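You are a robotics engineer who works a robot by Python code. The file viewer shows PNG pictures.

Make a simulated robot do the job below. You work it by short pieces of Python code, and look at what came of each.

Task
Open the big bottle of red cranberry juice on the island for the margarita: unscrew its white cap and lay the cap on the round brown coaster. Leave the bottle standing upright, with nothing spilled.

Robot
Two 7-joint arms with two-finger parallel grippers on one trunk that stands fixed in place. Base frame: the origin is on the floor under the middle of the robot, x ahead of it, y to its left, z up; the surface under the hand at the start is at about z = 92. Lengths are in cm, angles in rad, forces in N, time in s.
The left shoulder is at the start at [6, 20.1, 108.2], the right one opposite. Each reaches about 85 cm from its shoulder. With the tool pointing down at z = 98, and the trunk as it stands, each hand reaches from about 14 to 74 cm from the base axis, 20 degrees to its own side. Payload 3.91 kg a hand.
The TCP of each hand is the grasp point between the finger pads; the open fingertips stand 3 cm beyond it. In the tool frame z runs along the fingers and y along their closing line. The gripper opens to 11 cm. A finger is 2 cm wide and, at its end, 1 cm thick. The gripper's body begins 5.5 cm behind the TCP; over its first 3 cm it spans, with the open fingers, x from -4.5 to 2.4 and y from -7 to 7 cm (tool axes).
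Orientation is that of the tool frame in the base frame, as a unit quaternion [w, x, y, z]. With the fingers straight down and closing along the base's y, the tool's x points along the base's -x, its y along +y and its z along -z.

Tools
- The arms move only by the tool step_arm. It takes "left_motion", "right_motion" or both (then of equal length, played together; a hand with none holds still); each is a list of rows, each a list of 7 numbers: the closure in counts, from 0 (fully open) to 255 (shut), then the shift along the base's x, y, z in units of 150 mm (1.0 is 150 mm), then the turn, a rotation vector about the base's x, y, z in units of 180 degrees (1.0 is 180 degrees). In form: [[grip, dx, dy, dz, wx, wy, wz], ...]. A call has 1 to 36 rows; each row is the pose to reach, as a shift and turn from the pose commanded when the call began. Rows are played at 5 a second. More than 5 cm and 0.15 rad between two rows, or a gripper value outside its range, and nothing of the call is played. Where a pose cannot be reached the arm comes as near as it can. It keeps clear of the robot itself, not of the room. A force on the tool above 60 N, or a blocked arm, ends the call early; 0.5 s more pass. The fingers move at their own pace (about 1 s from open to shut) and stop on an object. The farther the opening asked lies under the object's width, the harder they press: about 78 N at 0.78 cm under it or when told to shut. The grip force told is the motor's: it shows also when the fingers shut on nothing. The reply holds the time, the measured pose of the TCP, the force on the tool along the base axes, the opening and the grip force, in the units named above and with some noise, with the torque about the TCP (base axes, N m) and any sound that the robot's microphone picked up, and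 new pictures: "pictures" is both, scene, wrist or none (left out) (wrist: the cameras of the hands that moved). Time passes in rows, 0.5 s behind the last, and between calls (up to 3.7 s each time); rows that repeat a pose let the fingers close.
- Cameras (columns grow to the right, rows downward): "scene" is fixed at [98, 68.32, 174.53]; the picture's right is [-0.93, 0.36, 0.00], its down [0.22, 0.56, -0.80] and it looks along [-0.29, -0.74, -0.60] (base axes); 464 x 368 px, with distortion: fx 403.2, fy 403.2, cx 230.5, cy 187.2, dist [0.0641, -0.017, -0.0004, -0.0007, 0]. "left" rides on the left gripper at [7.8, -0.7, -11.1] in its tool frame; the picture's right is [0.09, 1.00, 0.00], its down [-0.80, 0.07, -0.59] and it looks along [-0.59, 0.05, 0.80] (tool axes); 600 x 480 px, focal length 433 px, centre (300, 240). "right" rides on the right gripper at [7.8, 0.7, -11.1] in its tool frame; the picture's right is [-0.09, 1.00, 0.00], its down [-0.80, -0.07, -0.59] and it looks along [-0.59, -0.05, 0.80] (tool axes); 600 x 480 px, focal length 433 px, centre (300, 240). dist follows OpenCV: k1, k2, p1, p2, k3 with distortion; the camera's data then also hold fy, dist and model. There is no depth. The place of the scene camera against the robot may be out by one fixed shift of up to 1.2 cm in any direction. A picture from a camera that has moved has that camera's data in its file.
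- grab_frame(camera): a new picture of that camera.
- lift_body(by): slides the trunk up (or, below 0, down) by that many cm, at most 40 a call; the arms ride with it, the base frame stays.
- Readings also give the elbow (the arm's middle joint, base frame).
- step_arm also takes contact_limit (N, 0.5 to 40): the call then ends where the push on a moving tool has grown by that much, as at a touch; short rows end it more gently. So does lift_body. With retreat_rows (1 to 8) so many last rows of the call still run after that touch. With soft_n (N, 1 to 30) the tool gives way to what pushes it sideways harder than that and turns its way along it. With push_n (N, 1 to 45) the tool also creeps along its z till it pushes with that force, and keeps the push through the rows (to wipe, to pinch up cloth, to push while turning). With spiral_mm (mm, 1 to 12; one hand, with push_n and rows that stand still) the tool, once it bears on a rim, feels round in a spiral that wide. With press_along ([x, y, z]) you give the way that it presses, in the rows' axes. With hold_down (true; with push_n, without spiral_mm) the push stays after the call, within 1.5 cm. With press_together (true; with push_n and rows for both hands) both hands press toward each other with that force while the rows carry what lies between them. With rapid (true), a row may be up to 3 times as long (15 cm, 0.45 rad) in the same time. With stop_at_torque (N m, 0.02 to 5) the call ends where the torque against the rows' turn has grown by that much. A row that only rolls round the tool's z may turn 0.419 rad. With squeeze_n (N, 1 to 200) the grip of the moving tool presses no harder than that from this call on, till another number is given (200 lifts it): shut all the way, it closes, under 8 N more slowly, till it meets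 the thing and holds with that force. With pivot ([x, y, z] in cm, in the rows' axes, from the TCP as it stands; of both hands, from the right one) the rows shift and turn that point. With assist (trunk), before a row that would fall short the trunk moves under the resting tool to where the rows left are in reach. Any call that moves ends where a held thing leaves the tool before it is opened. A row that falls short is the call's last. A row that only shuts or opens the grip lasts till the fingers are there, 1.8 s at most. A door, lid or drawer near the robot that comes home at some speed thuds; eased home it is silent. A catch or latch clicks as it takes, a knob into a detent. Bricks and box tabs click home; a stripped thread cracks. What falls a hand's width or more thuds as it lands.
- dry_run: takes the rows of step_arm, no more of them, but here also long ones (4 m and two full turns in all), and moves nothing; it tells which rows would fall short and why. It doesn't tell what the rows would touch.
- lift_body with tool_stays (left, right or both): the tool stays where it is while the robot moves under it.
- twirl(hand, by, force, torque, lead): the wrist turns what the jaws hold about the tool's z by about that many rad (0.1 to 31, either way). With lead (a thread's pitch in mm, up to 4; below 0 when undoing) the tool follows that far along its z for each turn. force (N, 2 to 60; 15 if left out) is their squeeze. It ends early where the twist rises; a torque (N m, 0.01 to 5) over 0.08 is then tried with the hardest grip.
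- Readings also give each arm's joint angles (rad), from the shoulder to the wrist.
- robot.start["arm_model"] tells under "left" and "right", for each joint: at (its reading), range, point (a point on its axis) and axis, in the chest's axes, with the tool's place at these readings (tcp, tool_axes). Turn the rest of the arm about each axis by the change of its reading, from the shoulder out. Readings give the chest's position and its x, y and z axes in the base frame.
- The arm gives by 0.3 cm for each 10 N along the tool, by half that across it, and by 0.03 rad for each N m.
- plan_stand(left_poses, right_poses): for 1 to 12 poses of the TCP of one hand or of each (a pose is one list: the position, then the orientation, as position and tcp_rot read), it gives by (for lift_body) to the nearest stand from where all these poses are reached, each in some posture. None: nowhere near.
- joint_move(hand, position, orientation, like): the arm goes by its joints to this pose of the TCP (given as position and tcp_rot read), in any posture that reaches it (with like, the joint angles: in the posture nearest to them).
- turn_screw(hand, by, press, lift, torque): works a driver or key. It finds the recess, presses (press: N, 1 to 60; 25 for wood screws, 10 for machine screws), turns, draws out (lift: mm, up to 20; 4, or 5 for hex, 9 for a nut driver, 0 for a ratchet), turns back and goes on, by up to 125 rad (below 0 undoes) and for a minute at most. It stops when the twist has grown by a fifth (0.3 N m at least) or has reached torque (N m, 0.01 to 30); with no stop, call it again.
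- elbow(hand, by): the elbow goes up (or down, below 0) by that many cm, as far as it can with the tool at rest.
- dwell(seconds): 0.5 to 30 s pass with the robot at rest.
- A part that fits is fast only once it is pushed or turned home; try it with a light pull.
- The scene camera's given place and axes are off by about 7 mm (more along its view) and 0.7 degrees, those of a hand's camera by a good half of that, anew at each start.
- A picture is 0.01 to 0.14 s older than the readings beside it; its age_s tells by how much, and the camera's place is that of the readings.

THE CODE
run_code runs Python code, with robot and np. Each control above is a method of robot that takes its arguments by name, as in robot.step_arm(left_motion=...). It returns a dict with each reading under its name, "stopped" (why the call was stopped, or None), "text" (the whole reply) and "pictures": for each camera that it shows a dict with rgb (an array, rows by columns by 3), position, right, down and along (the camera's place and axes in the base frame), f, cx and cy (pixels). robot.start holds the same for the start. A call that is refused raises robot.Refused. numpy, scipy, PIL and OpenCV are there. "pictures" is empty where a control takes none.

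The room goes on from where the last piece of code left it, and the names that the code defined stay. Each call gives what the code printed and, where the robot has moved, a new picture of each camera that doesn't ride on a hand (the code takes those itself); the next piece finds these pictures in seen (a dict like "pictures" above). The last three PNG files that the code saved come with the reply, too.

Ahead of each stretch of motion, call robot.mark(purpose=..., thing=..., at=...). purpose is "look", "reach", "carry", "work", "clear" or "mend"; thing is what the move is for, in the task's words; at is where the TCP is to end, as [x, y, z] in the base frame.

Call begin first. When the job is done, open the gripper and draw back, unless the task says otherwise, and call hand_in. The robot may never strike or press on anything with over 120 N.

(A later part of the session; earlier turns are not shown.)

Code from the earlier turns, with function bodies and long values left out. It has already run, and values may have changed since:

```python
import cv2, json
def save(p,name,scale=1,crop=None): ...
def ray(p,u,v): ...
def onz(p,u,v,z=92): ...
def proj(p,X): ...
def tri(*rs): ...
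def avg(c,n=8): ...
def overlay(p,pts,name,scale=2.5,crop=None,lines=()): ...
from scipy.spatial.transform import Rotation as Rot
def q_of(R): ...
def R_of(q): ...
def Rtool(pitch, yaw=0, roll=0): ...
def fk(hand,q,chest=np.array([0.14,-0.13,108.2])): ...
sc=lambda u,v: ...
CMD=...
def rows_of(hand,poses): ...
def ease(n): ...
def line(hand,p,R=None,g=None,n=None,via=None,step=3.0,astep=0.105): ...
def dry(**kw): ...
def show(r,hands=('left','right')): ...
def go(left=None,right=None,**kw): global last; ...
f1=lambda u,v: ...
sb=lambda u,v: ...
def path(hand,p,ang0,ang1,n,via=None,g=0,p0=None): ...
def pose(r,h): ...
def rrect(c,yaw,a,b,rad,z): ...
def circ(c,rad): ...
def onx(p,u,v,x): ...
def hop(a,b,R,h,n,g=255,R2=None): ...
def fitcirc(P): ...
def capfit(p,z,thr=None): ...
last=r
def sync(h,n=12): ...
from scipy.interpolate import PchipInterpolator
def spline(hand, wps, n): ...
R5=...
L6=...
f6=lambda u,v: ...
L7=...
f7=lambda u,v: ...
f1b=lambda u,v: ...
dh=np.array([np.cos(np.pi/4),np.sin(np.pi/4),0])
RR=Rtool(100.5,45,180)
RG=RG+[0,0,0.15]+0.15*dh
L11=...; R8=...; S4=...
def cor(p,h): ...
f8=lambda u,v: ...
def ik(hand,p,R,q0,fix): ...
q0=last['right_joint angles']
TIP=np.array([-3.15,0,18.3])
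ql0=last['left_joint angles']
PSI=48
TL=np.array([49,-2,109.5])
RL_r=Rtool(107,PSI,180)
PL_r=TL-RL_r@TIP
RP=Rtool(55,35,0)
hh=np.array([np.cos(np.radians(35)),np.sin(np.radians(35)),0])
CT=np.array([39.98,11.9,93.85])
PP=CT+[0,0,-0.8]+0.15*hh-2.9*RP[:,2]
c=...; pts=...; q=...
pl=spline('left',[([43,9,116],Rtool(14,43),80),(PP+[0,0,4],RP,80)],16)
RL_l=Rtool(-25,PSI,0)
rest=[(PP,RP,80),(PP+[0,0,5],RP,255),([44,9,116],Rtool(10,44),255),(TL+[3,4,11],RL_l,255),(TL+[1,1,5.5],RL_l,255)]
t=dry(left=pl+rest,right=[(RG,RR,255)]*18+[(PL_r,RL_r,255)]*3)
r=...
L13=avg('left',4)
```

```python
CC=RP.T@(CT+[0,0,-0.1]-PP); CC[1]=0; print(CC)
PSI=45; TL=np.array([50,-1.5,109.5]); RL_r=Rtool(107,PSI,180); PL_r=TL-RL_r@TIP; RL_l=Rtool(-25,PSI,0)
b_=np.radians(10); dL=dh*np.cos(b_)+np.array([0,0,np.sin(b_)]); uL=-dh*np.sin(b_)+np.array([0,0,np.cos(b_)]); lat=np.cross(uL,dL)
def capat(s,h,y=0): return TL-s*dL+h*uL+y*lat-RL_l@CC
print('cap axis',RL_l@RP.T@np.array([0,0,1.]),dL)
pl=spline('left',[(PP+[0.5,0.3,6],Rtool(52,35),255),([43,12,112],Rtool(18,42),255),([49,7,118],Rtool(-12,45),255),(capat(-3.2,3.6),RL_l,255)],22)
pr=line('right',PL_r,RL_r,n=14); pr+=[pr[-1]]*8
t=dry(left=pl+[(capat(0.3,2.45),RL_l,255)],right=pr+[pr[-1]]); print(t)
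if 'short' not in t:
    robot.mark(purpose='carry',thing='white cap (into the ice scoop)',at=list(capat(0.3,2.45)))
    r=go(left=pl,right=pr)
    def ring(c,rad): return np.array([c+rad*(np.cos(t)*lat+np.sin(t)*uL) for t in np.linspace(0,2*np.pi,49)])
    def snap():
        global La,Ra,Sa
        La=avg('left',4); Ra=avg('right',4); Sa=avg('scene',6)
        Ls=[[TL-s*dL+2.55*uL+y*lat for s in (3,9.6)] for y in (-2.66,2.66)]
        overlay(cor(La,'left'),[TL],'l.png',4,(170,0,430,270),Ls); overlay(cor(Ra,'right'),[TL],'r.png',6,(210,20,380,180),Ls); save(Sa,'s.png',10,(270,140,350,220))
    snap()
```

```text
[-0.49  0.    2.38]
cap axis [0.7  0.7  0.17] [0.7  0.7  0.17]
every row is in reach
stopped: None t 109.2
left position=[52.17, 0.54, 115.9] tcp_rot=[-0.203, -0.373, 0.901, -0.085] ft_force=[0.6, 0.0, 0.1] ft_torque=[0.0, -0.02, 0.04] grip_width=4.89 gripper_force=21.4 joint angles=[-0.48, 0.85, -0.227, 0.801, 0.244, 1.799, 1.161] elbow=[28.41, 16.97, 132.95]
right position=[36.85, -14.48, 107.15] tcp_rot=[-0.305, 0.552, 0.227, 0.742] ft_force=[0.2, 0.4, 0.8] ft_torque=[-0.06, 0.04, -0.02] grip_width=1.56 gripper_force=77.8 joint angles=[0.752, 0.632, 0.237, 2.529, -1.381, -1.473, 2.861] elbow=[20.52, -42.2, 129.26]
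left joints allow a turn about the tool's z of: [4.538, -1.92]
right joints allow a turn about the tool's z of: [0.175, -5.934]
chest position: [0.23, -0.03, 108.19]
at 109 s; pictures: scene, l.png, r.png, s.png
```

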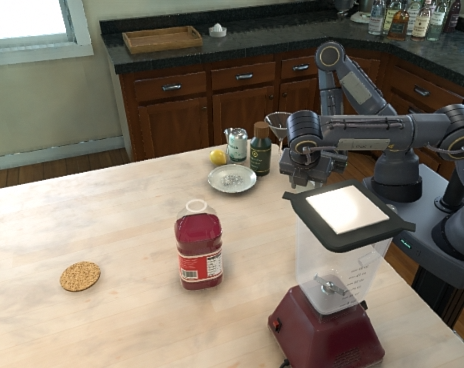

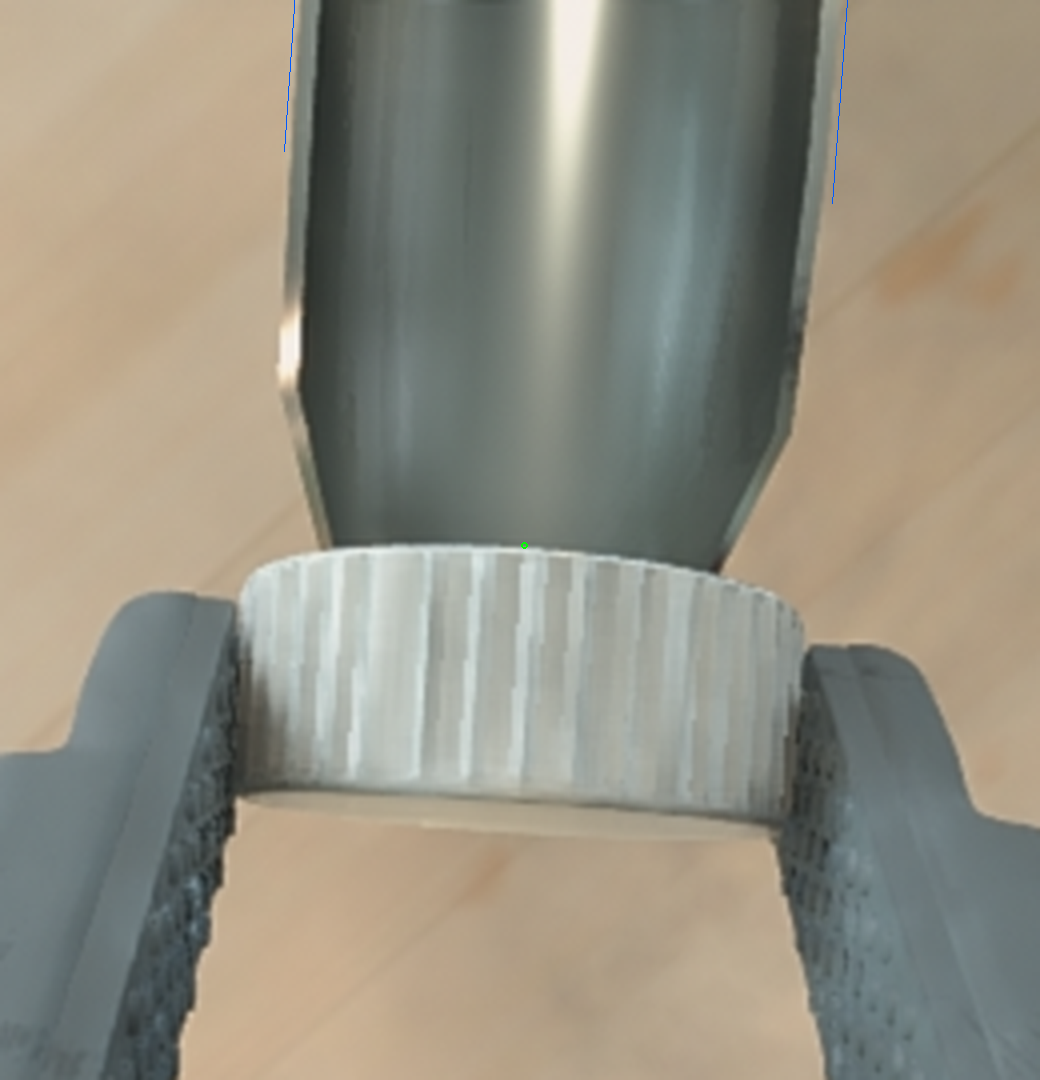

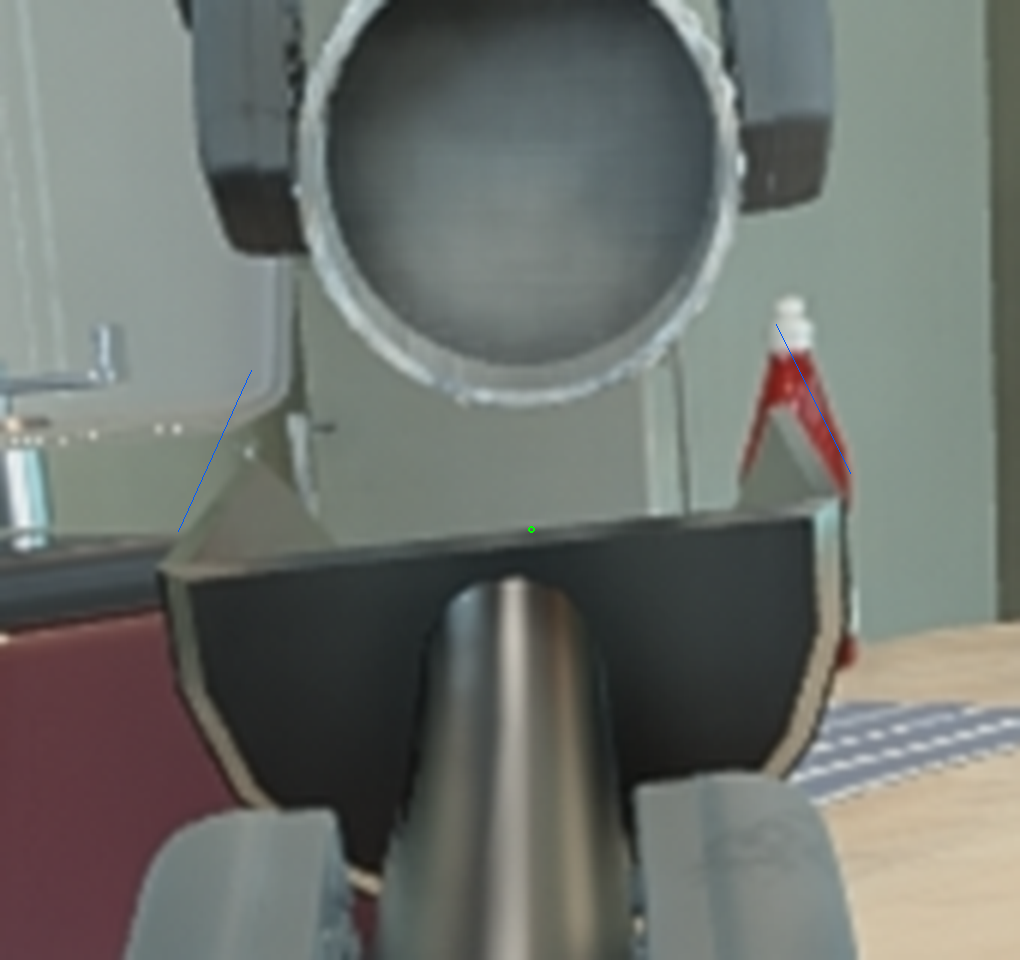

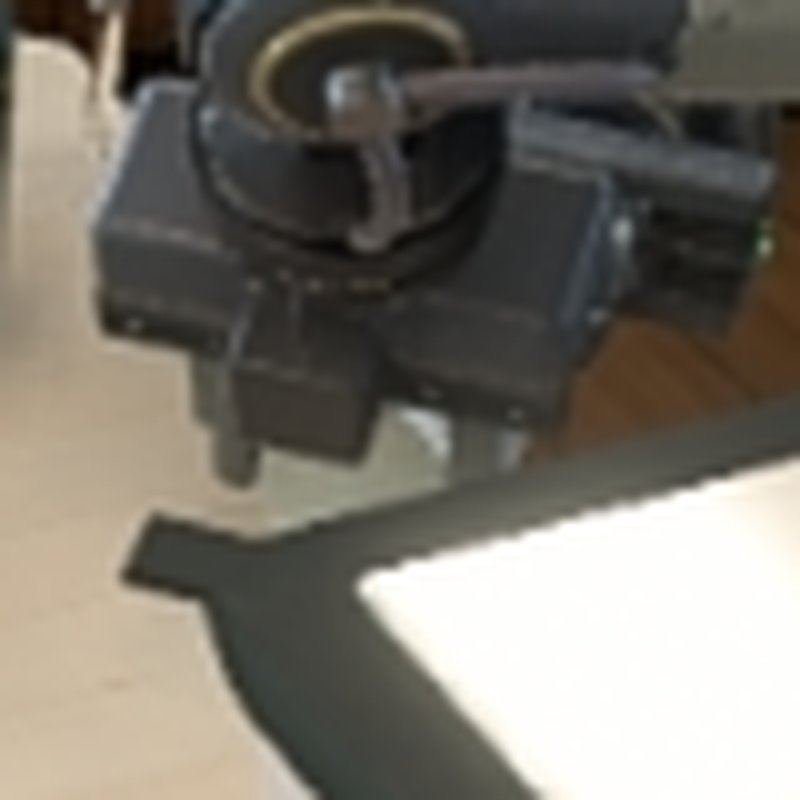

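```python
def frame(p): return np.array(p['position']),np.c_[p['right'],p['down'],p['along']]
def moved(p,old,new):  # camera p as it would stand if the rigid frame old went to new
    o0,M0=frame(old); o1,M1=frame(new); Q=M1@M0.T; q=dict(p)
    q['position']=o1+Q@(p['position']-o0)
    for k in('right','down','along'): q[k]=Q@p[k]
    return q
A11=cor(moved(L11,R8,Ra),'left'); AS4=moved(S4,R8,Ra); ALa=cor(La,'left'); ARa=cor(Ra,'right')
fl=lambda u,v:(170+u/4-.5,v/4-.5); fr=lambda u,v:(210+u/6-.5,20+v/6-.5)
loc=lambda X:np.array([-(X-TL)@dL,(X-TL)@lat,(X-TL)@uL])
for n,rs in dict(backL=[ray(ARa,*fr(163,568)),ray(A11,*f6(830,336))],backR=[ray(ARa,*fr(838,496)),ray(A11,*f6(543,317))],
   kneeR=[ray(ALa,*fl(278,378)),ray(A11,*f6(548,643))],kneeL=[ray(ALa,*fl(796,428)),ray(A11,*f6(777,657))]).items():
    X,e=tri(*rs); print(n,loc(X),np.round(e,2))
# table views
X,e=tri(ray(L6,220+995/7-.5,115+985/7-.5),ray(L7,*f7(325,972))); B1=tri(ray(L6,*f6(562,520)),ray(L7,*f7(352,568)))[0]
dT=np.array([np.cos(np.radians(157)),np.sin(np.radians(157)),0]); print('knee from back',(X-B1)@dT,X[2]-B1[2],e)
X,e=tri(ray(L6,220+1240/7-.5,115+770/7-.5),ray(L7,*f7(480,995))); print('tip from back',(X-B1)@dT,X[2]-B1[2],e,X)
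# cap rim centre seen by right camera
o,d=ray(ARa,*fr(520,178)); X=o+d*((TL+1.2*dL-o)@dL)/(d@dL); print('cap centre',loc(X))
o,d=ray(A11,*f6(662,656))
for h in (0,-0.3,-0.6,-0.9): print(loc(o+d*((TL+h*uL-o)@uL)/(d@uL)))
for uv in [(250,458),(778,410)]:
    o,d=ray(ARa,*fr(*uv))
    for s in (2,3,4): print(s,loc(o+d*((TL-s*dL-o)@dL)/(d@dL)))
print(np.degrees(Rot.from_matrix(R_of(last['right_tcp_rot'])@RL_r.T).as_rotvec()),np.array(last['right_position'])-PL_r,np.array(last['left_position'])-CMD['left'][0])
```

```text
backL [9.62 2.82 2.28] [0. 0.]
backR [ 9.58 -2.52  2.37] [0.05 0.05]
kneeR [ 1.27 -2.66  1.13] [0.07 0.07]
kneeL [1.25 2.8  1.05] [0.04 0.04]
knee from back 8.75081216145427 -1.0632264764374924 [np.float64(0.068363097524298), np.float64(0.06836309752428632)]
tip from back 9.82688087133124 -1.8244580606136083 [np.float64(0.11664944277155781), np.float64(0.11664944277154513)] [32.67 54.63 93.1 ]
cap centre [-1.2  -0.16  3.63]
[ 0.25  0.1  -0.  ]
[ 0.03  0.1  -0.3 ]
[-0.2  0.1 -0.6]
[-0.42  0.09 -0.9 ]
2 [2.   2.91 1.49]
3 [3.   2.79 1.7 ]
4 [4.   2.68 1.9 ]
2 [ 2.   -2.72  1.51]
3 [ 3.   -2.64  1.71]
4 [ 4.   -2.56  1.92]
[-0.22  0.2  -0.3 ] [-0.12  0.05 -0.01] [-0.01 -0.14 -0.06]
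at 109 s; pictures: none, as the robot has not moved
```

```python
RL_l=Rtool(-28.5,PSI,0)
pl=line('left',capat(0.05,2.5,0.12),RL_l,via=capat(0.05,3.6,0.12),n=7)
t=dry(left=pl); print(t)
if 'short' not in t:
    r=go(left=pl,contact_limit=2.5); show(r,['right']); snap()
```

```text
every row is in reach
stopped: None t 111.1
left position=[50.22, -1.31, 114.29] tcp_rot=[-0.228, -0.371, 0.895, -0.093] ft_force=[0.2, -0.5, 0.9] ft_torque=[0.0, -0.01, -0.01] grip_width=4.89 gripper_force=21.5 joint angles=[-0.501, 0.82, -0.208, 0.932, 0.279, 1.723, 1.178] elbow=[27.84, 16.86, 133.91]
left joints allow a turn about the tool's z of: [4.538, -2.094]
chest position: [0.23, -0.03, 108.19]
stopped: None t 111.1
right position=[36.86, -14.48, 107.15] tcp_rot=[-0.305, 0.552, 0.227, 0.742] ft_force=[-0.3, -0.5, -0.3] ft_torque=[-0.05, 0.09, -0.01] grip_width=1.56 gripper_force=77.8 joint angles=[0.752, 0.632, 0.237, 2.529, -1.379, -1.473, 2.861] elbow=[20.52, -42.2, 129.26]
left joints allow a turn about the tool's z of: [4.538, -2.094]
chest position: [0.23, -0.03, 108.19]
at 111 s; pictures: scene, l.png, r.png, s.png
```

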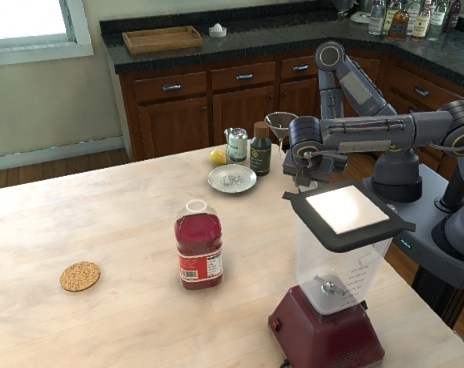

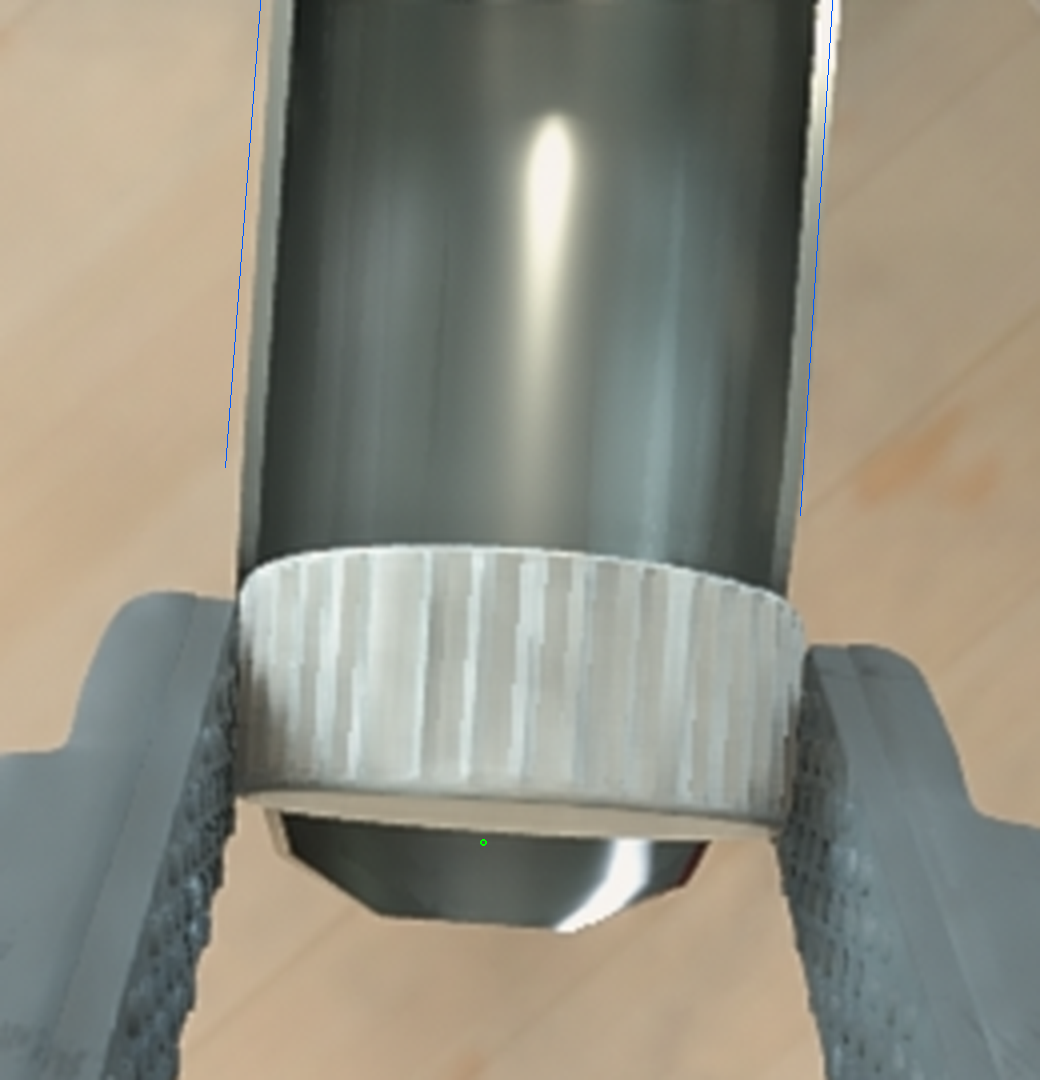

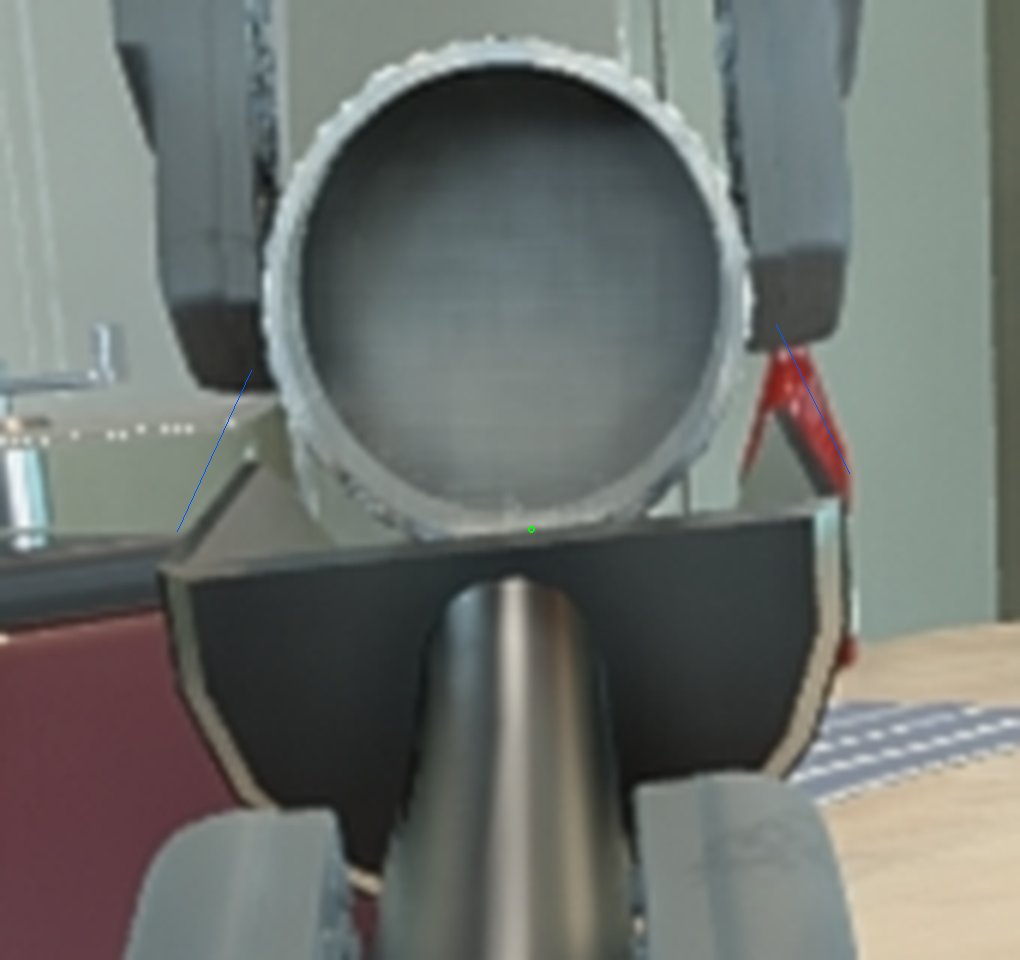

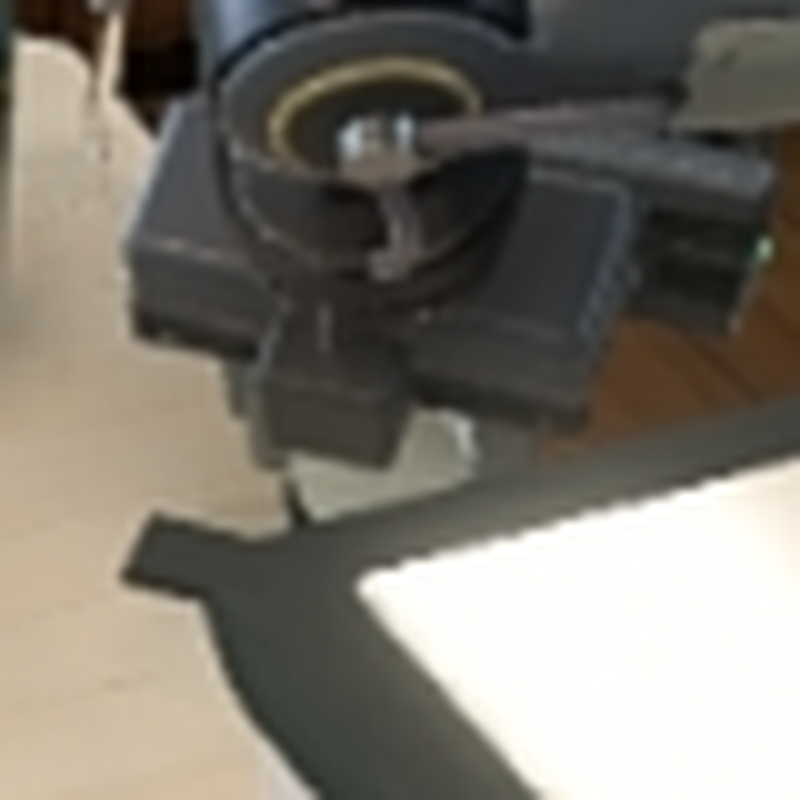

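```python
ALa=cor(La,'left'); A11=cor(moved(L11,R8,Ra),'left')
for n,rs in dict(lip=[ray(ALa,*fl(475,923)),ray(A11,*f6(662,656))],cR=[ray(ALa,*fl(282,857)),ray(A11,*f6(577,659))],cL=[ray(ALa,*fl(686,885)),ray(A11,*f6(742,667))]).items():
    X,e=tri(*rs); print(n,loc(X),np.round(e,2))
Rprev=Ra
r=go(left=[(capat(s,h,0.1),RL_l,255) for s,h in [(-0.2,2.3),(-0.3,2.05),(-0.3,1.85),(-0.3,1.7),(-0.3,1.55)]],contact_limit=2.5); show(r,['right']); snap()
def shift(a,b,box):
    x0,y0,x1,y1=box; g=lambda p:np.float32(p['rgb'][y0:y1,x0:x1].mean(2))
    W=np.eye(2,3,dtype=np.float32); cv2.findTransformECC(g(a),g(b),W,cv2.MOTION_TRANSLATION); return W[:,2]
print('scoop shift px',shift(Rprev,Ra,(232,112,356,148)))
```

```text
lip [-0.79  0.05 -1.38] [0.04 0.04]
cR [-0.28 -2.1  -0.34] [0.03 0.03]
cL [-0.26  2.21 -0.42] [0.05 0.05]
stopped: None t 112.5
left position=[50.36, -0.97, 113.43] tcp_rot=[-0.228, -0.37, 0.896, -0.092] ft_force=[-0.4, 0.9, 0.6] ft_torque=[0.0, -0.01, 0.0] grip_width=4.89 gripper_force=21.4 joint angles=[-0.489, 0.829, -0.209, 0.941, 0.276, 1.709, 1.161] elbow=[28.17, 16.93, 133.84]
left joints allow a turn about the tool's z of: [4.538, -2.094]
chest position: [0.22, -0.03, 108.19]
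stopped: None t 112.5
right position=[36.85, -14.48, 107.15] tcp_rot=[-0.305, 0.552, 0.227, 0.742] ft_force=[0.1, -0.6, 0.3] ft_torque=[-0.03, 0.04, 0.02] grip_width=1.56 gripper_force=78.1 joint angles=[0.752, 0.632, 0.237, 2.529, -1.379, -1.473, 2.861] elbow=[20.52, -42.2, 129.26]
left joints allow a turn about the tool's z of: [4.538, -2.094]
chest position: [0.22, -0.03, 108.19]
scoop shift px [ 0.02 -0.16]
at 113 s; pictures: scene, l.png, r.png, s.png
```

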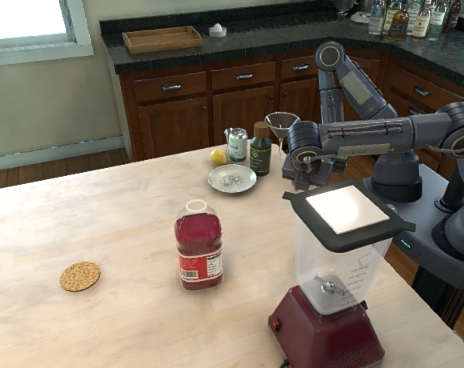

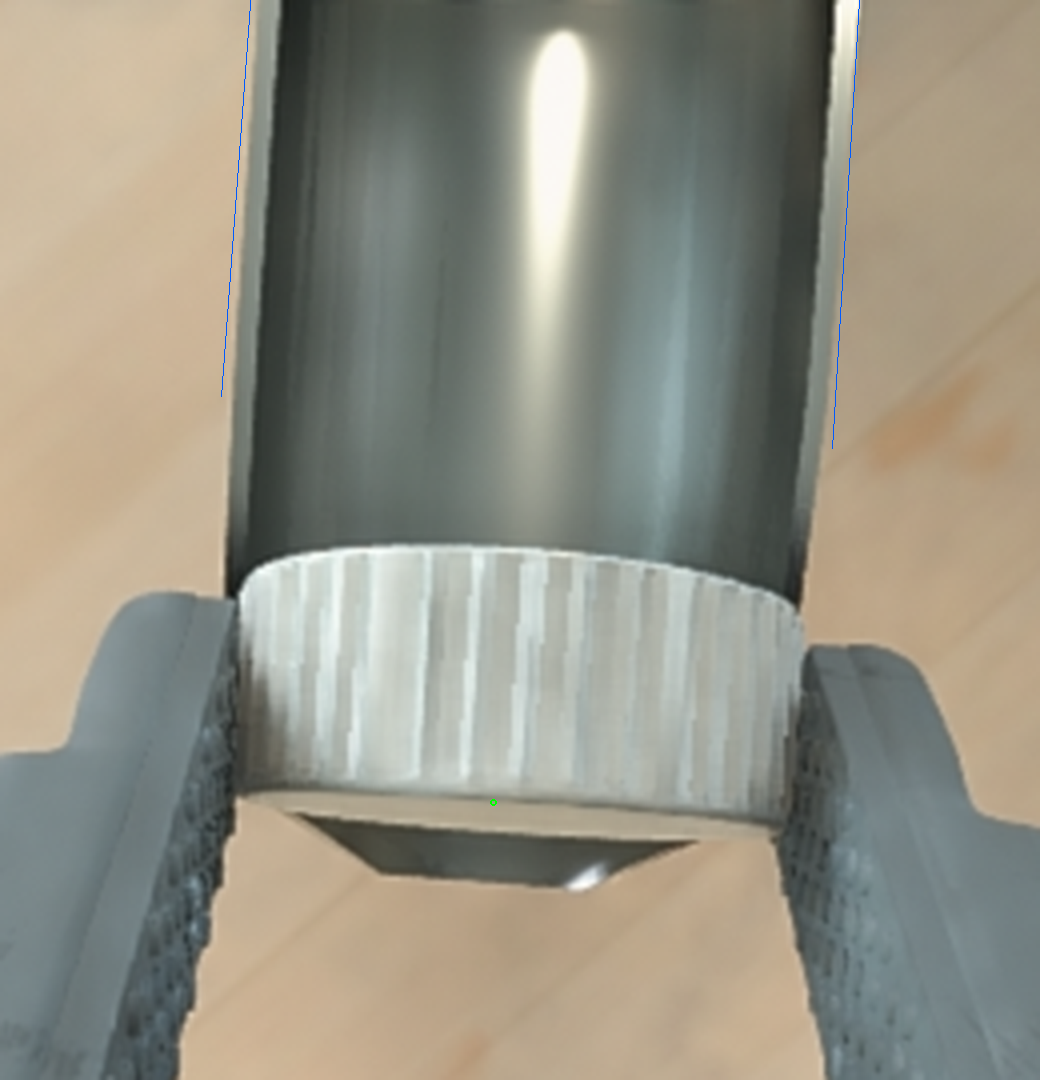

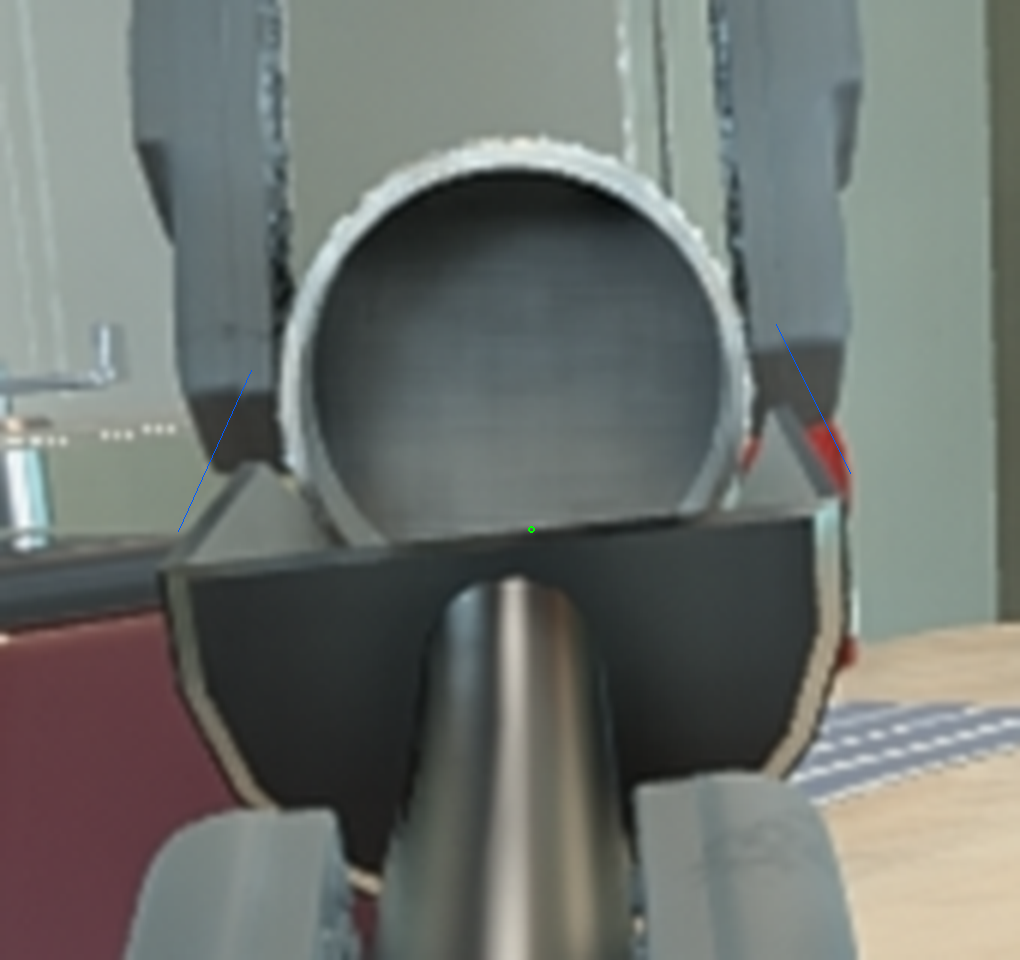

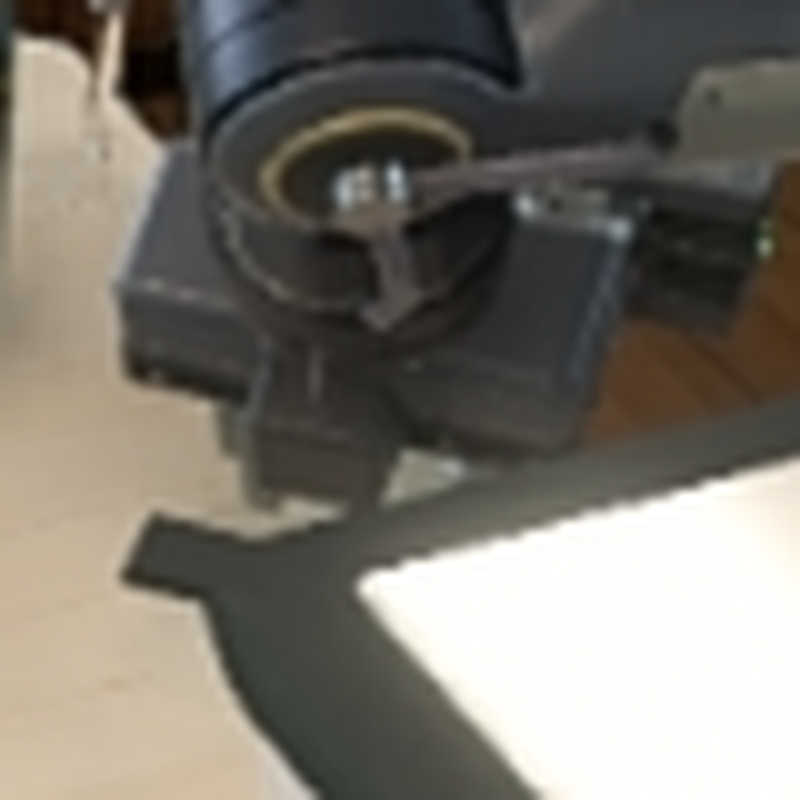

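```python
r=go(left=[(capat(s,h,0.12),RL_l,255) for s,h in [(-0.28,1.4),(-0.27,1.25),(-0.25,1.12)]],contact_limit=2.5); show(r,['right']); snap()
print('scoop shift px',shift(Rprev,Ra,(232,112,356,148)),'background',shift(Rprev,Ra,(20,20,200,200)))
```

```text
stopped: None t 113.7
left position=[50.36, -1.04, 113.07] tcp_rot=[-0.228, -0.37, 0.896, -0.093] ft_force=[1.0, 0.5, 0.5] ft_torque=[0.03, -0.04, -0.03] grip_width=4.89 gripper_force=21.0 joint angles=[-0.487, 0.829, -0.209, 0.951, 0.276, 1.696, 1.155] elbow=[27.92, 17.13, 133.51]
left joints allow a turn about the tool's z of: [4.538, -2.094]
chest position: [0.23, -0.03, 108.19]
stopped: None t 113.7
right position=[36.85, -14.47, 107.1] tcp_rot=[-0.305, 0.554, 0.229, 0.739] ft_force=[-0.2, -0.5, 1.0] ft_torque=[-0.23, 0.21, 0.08] grip_width=1.56 gripper_force=78.2 joint angles=[0.75, 0.627, 0.236, 2.531, -1.379, -1.468, 2.866] elbow=[20.48, -42.09, 129.25]
left joints allow a turn about the tool's z of: [4.538, -2.094]
chest position: [0.23, -0.03, 108.19]
scoop shift px [-0.04 -0.47] background [-0.23 -2.46]
at 114 s; pictures: scene, l.png, r.png, s.png
```

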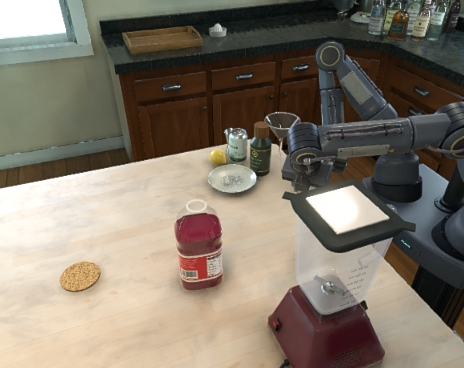

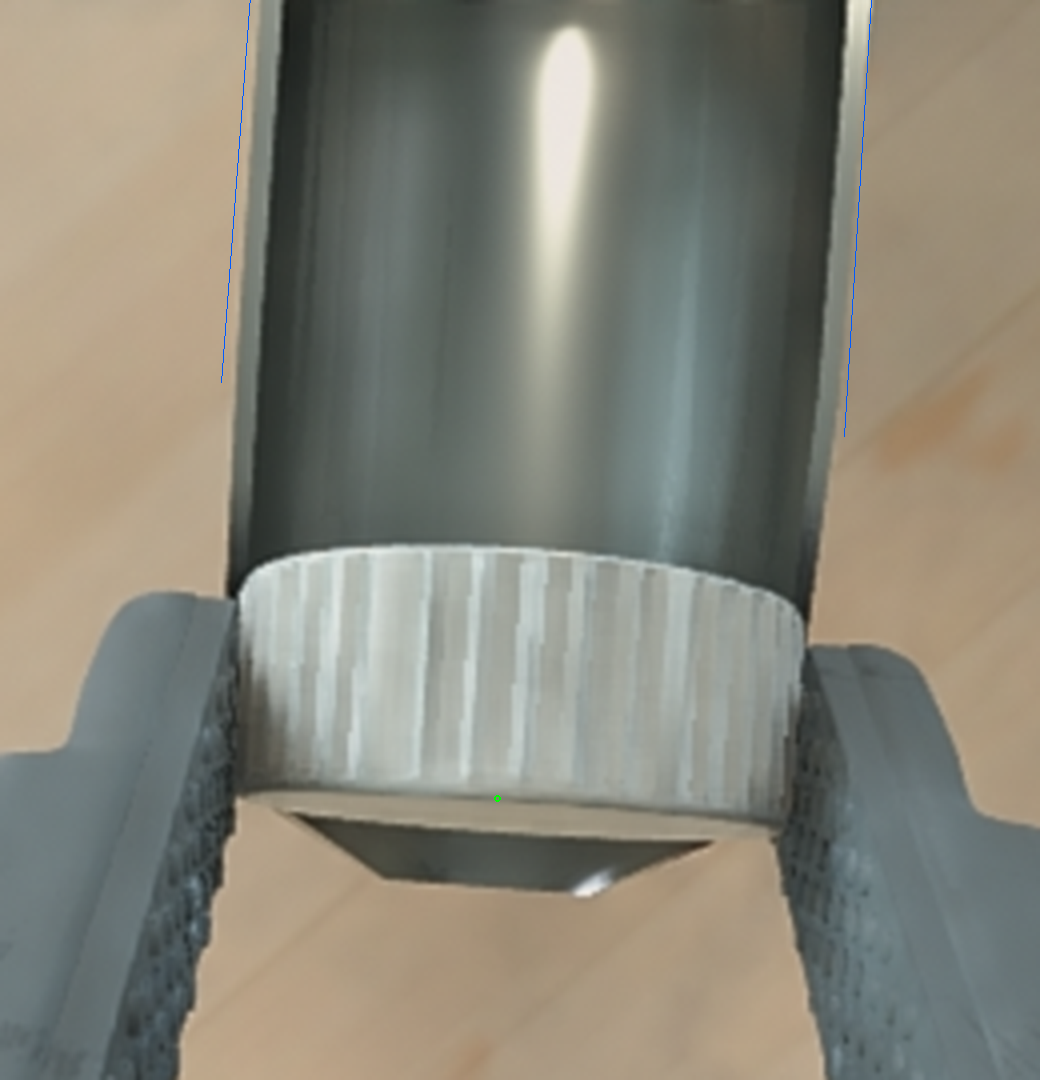

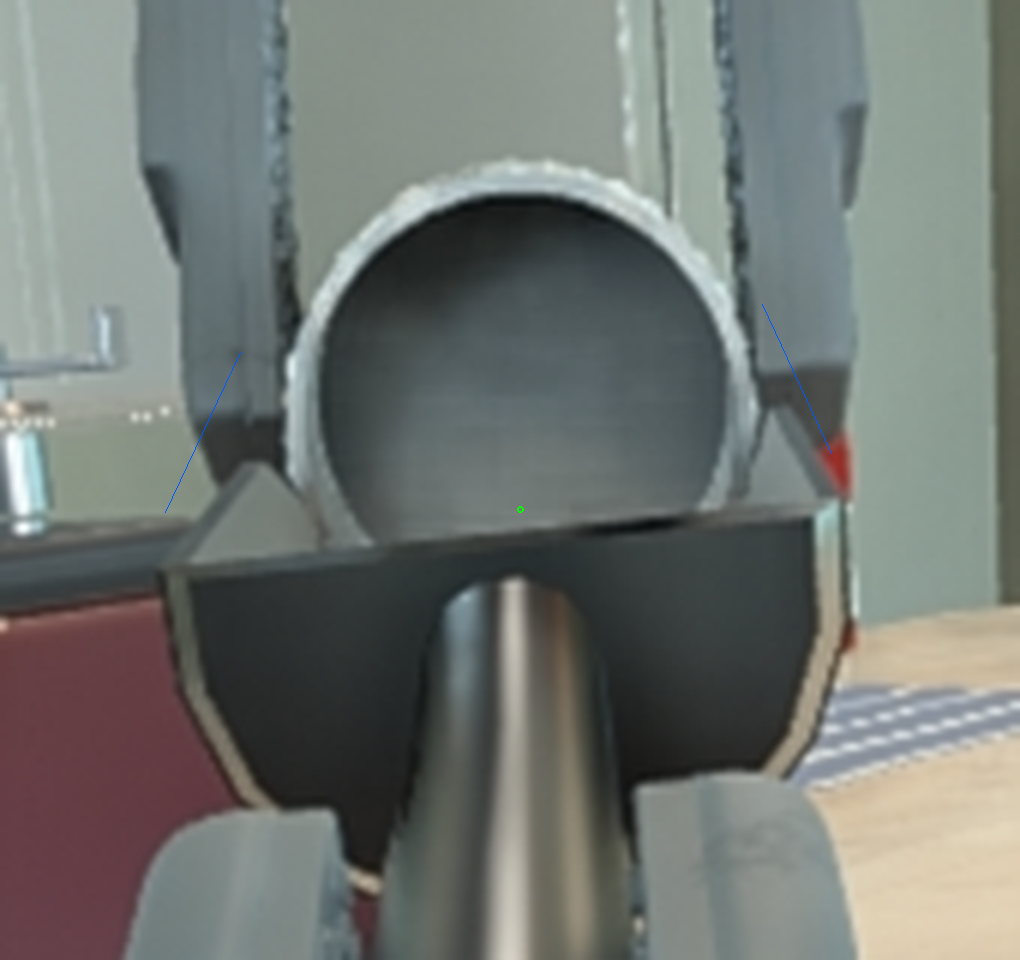

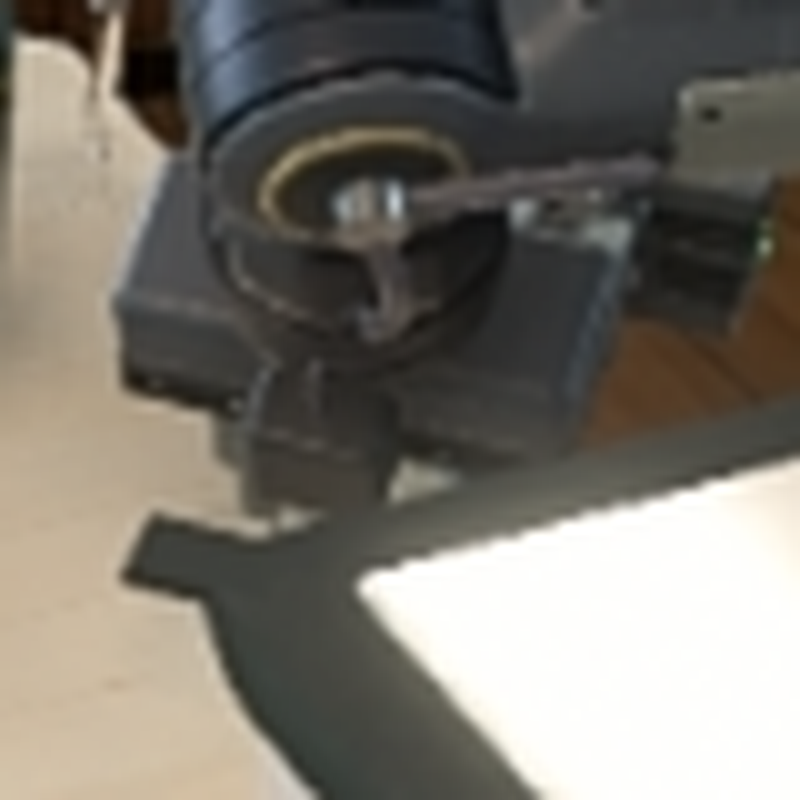

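```python
seat=capat(-0.25,1.25,0.15)
r=go(left=[(seat,RL_l,255),(seat,RL_l,118)]); show(r,['right']); snap()
```

```text
stopped: None t 114.6
left position=[50.4, -1.16, 113.11] tcp_rot=[-0.227, -0.372, 0.895, -0.093] ft_force=[0.0, -0.1, 0.5] ft_torque=[0.0, 0.02, 0.0] grip_width=5.87 gripper_force=0.0 joint angles=[-0.489, 0.829, -0.209, 0.949, 0.276, 1.7, 1.159] elbow=[27.94, 17.03, 133.52]
left joints allow a turn about the tool's z of: [4.538, -2.094]
chest position: [0.23, -0.03, 108.19]
stopped: None t 114.6
right position=[36.86, -14.49, 107.16] tcp_rot=[-0.306, 0.552, 0.228, 0.742] ft_force=[0.3, 0.6, -0.2] ft_torque=[-0.05, 0.08, 0.01] grip_width=1.56 gripper_force=78.3 joint angles=[0.752, 0.632, 0.237, 2.529, -1.379, -1.473, 2.861] elbow=[20.51, -41.95, 128.98]
left joints allow a turn about the tool's z of: [4.538, -2.094]
chest position: [0.23, -0.03, 108.19]
at 115 s; pictures: scene, l.png, r.png, s.png
```

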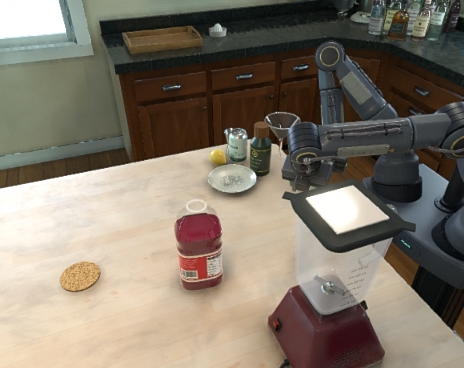

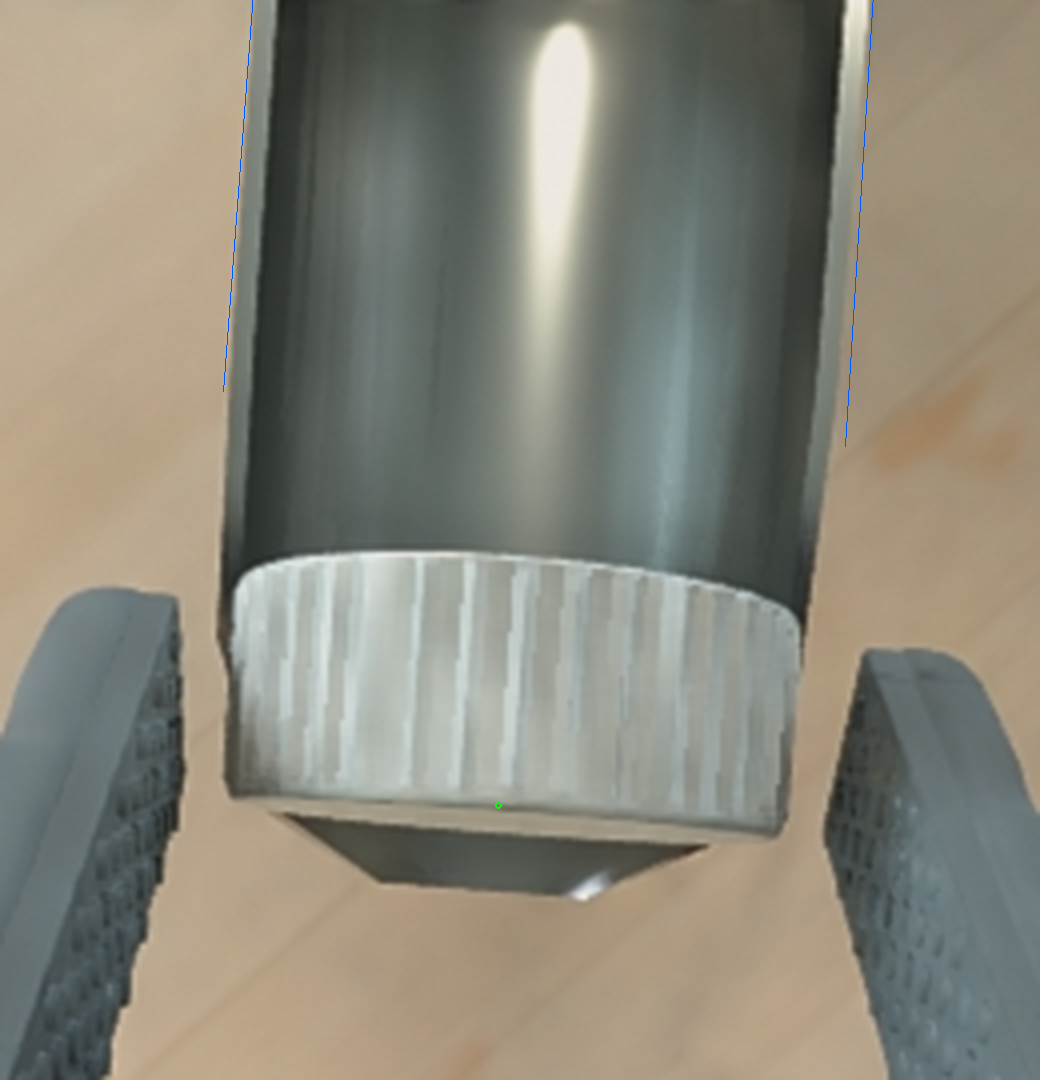

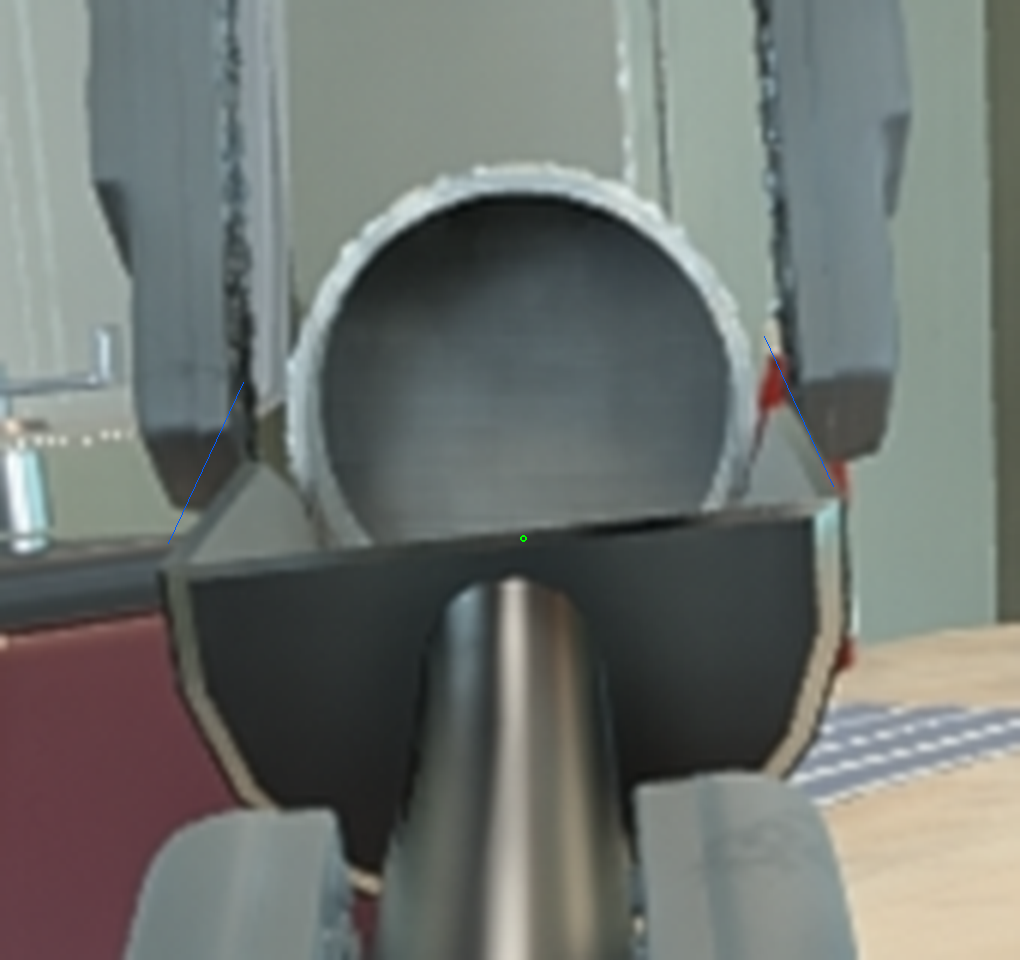

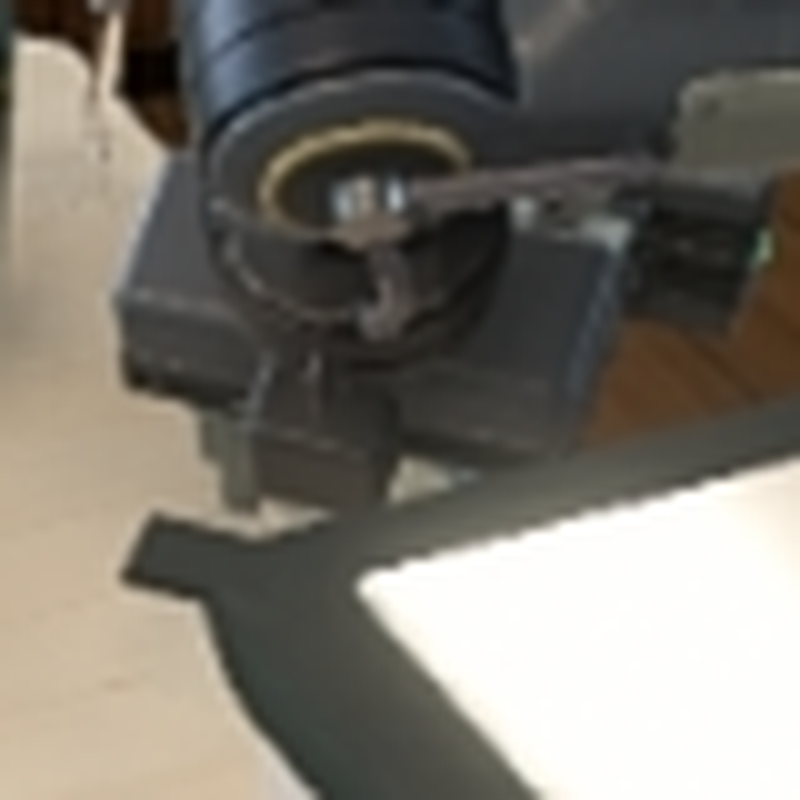

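```python
robot.mark(purpose='clear',thing='white cap',at=[43,8,124])
pl=spline('left',[(seat+[-0.5,-0.5,5.5],Rtool(-15,45),90),([44,7,124],Rtool(0,45),90)],10)
t=dry(left=pl); print(t)
if 'short' not in t: r=go(left=pl)
LIP=TIP+RL_r.T@(0.79*dL-1.38*uL+0.05*lat); print(LIP)
R5c=cor(R5,'right')
print('bottle right side',[onz(R5c,u/2,v/2,93) for u,v in [(433,355),(385,440)]])
print('coaster by right cam',fitcirc([onz(R5c,u/2-.5,v/2-.5,92.4) for u,v in [(536,132),(560,150),(600,153),(650,142),(677,119),(650,99),(610,96),(560,108)]]))
def wr(w,p,psi):
    R=Rtool(p,psi,180); return (np.array(w,float)+20.5*R[:,2],R,255)
def lipat(l,p,psi):
    R=Rtool(p,psi,180); return (np.array(l,float)-R@LIP,R,255)
w0=CMD['right'][0]-20.5*CMD['right'][1][:,2]
ss=np.arange(1,37)/36; ss=0.5-0.5*np.cos(np.pi*ss)
kn=[0,0.35,0.65,1]
fw=PchipInterpolator(kn,[list(w0)+[107,45],[30,-22.5,101.6,108,15],[45,-18.7,101.6,108,6.5],[65,-16.6,101.6,106,6]])
pr=[wr(v[:3],v[3],v[4]) for v in fw(ss)]
lips=np.array([p+R@LIP for p,R,g in pr]); print(lips[::3]); print('max acc',np.abs(np.diff(lips,2,axis=0)).max()/0.04)
print(dry(right=pr))
print(dry(right=pr[5::6]+[lipat([106.3,-12.4,z],p,6) for z,p in [(101,98),(96,92),(93.5,88),(93,84),(93,80),(93,76),(93,73)]]))
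Rb=avg('right',3); save(Rb,'r.png',6,(210,20,380,180))
```

```text
every row is in reach
stopped: None t 117.0
left position=[44.03, 6.97, 123.85] tcp_rot=[-0.002, -0.382, 0.924, -0.001] ft_force=[-0.6, 0.7, -0.4] ft_torque=[0.01, -0.01, 0.02] grip_width=7.1 gripper_force=0.1 joint angles=[-0.805, 0.443, -0.358, 1.183, -0.157, 1.7, 1.244] elbow=[16.11, 20.8, 140.38]
left joints allow a turn about the tool's z of: [4.538, -1.92]
chest position: [0.06, -0.1, 108.18]
[-4.62 -0.05 18.92]
bottle right side [array([81.12, -5.57, 93.  ]), array([75.03, -4.7 , 93.  ])]
coaster by right cam (array([109.33, -12.16]), np.float64(4.963614205849307))
[[ 50.8   -0.82 108.29]
 [ 52.45  -1.9  108.42]
 [ 55.86  -4.33 108.71]
 [ 60.39  -7.8  109.06]
 [ 65.24 -11.23 109.34]
 [ 70.28 -13.18 109.39]
 [ 77.54 -14.31 109.39]
 [ 84.79 -14.11 109.38]
 [ 91.23 -13.4  109.12]
 [ 96.84 -12.89 108.69]
 [101.06 -12.6  108.31]
 [103.47 -12.48 108.07]]
max acc 8.737808989032203
every row is in reach
every row is in reach
at 117 s; pictures: scene, r.png
```

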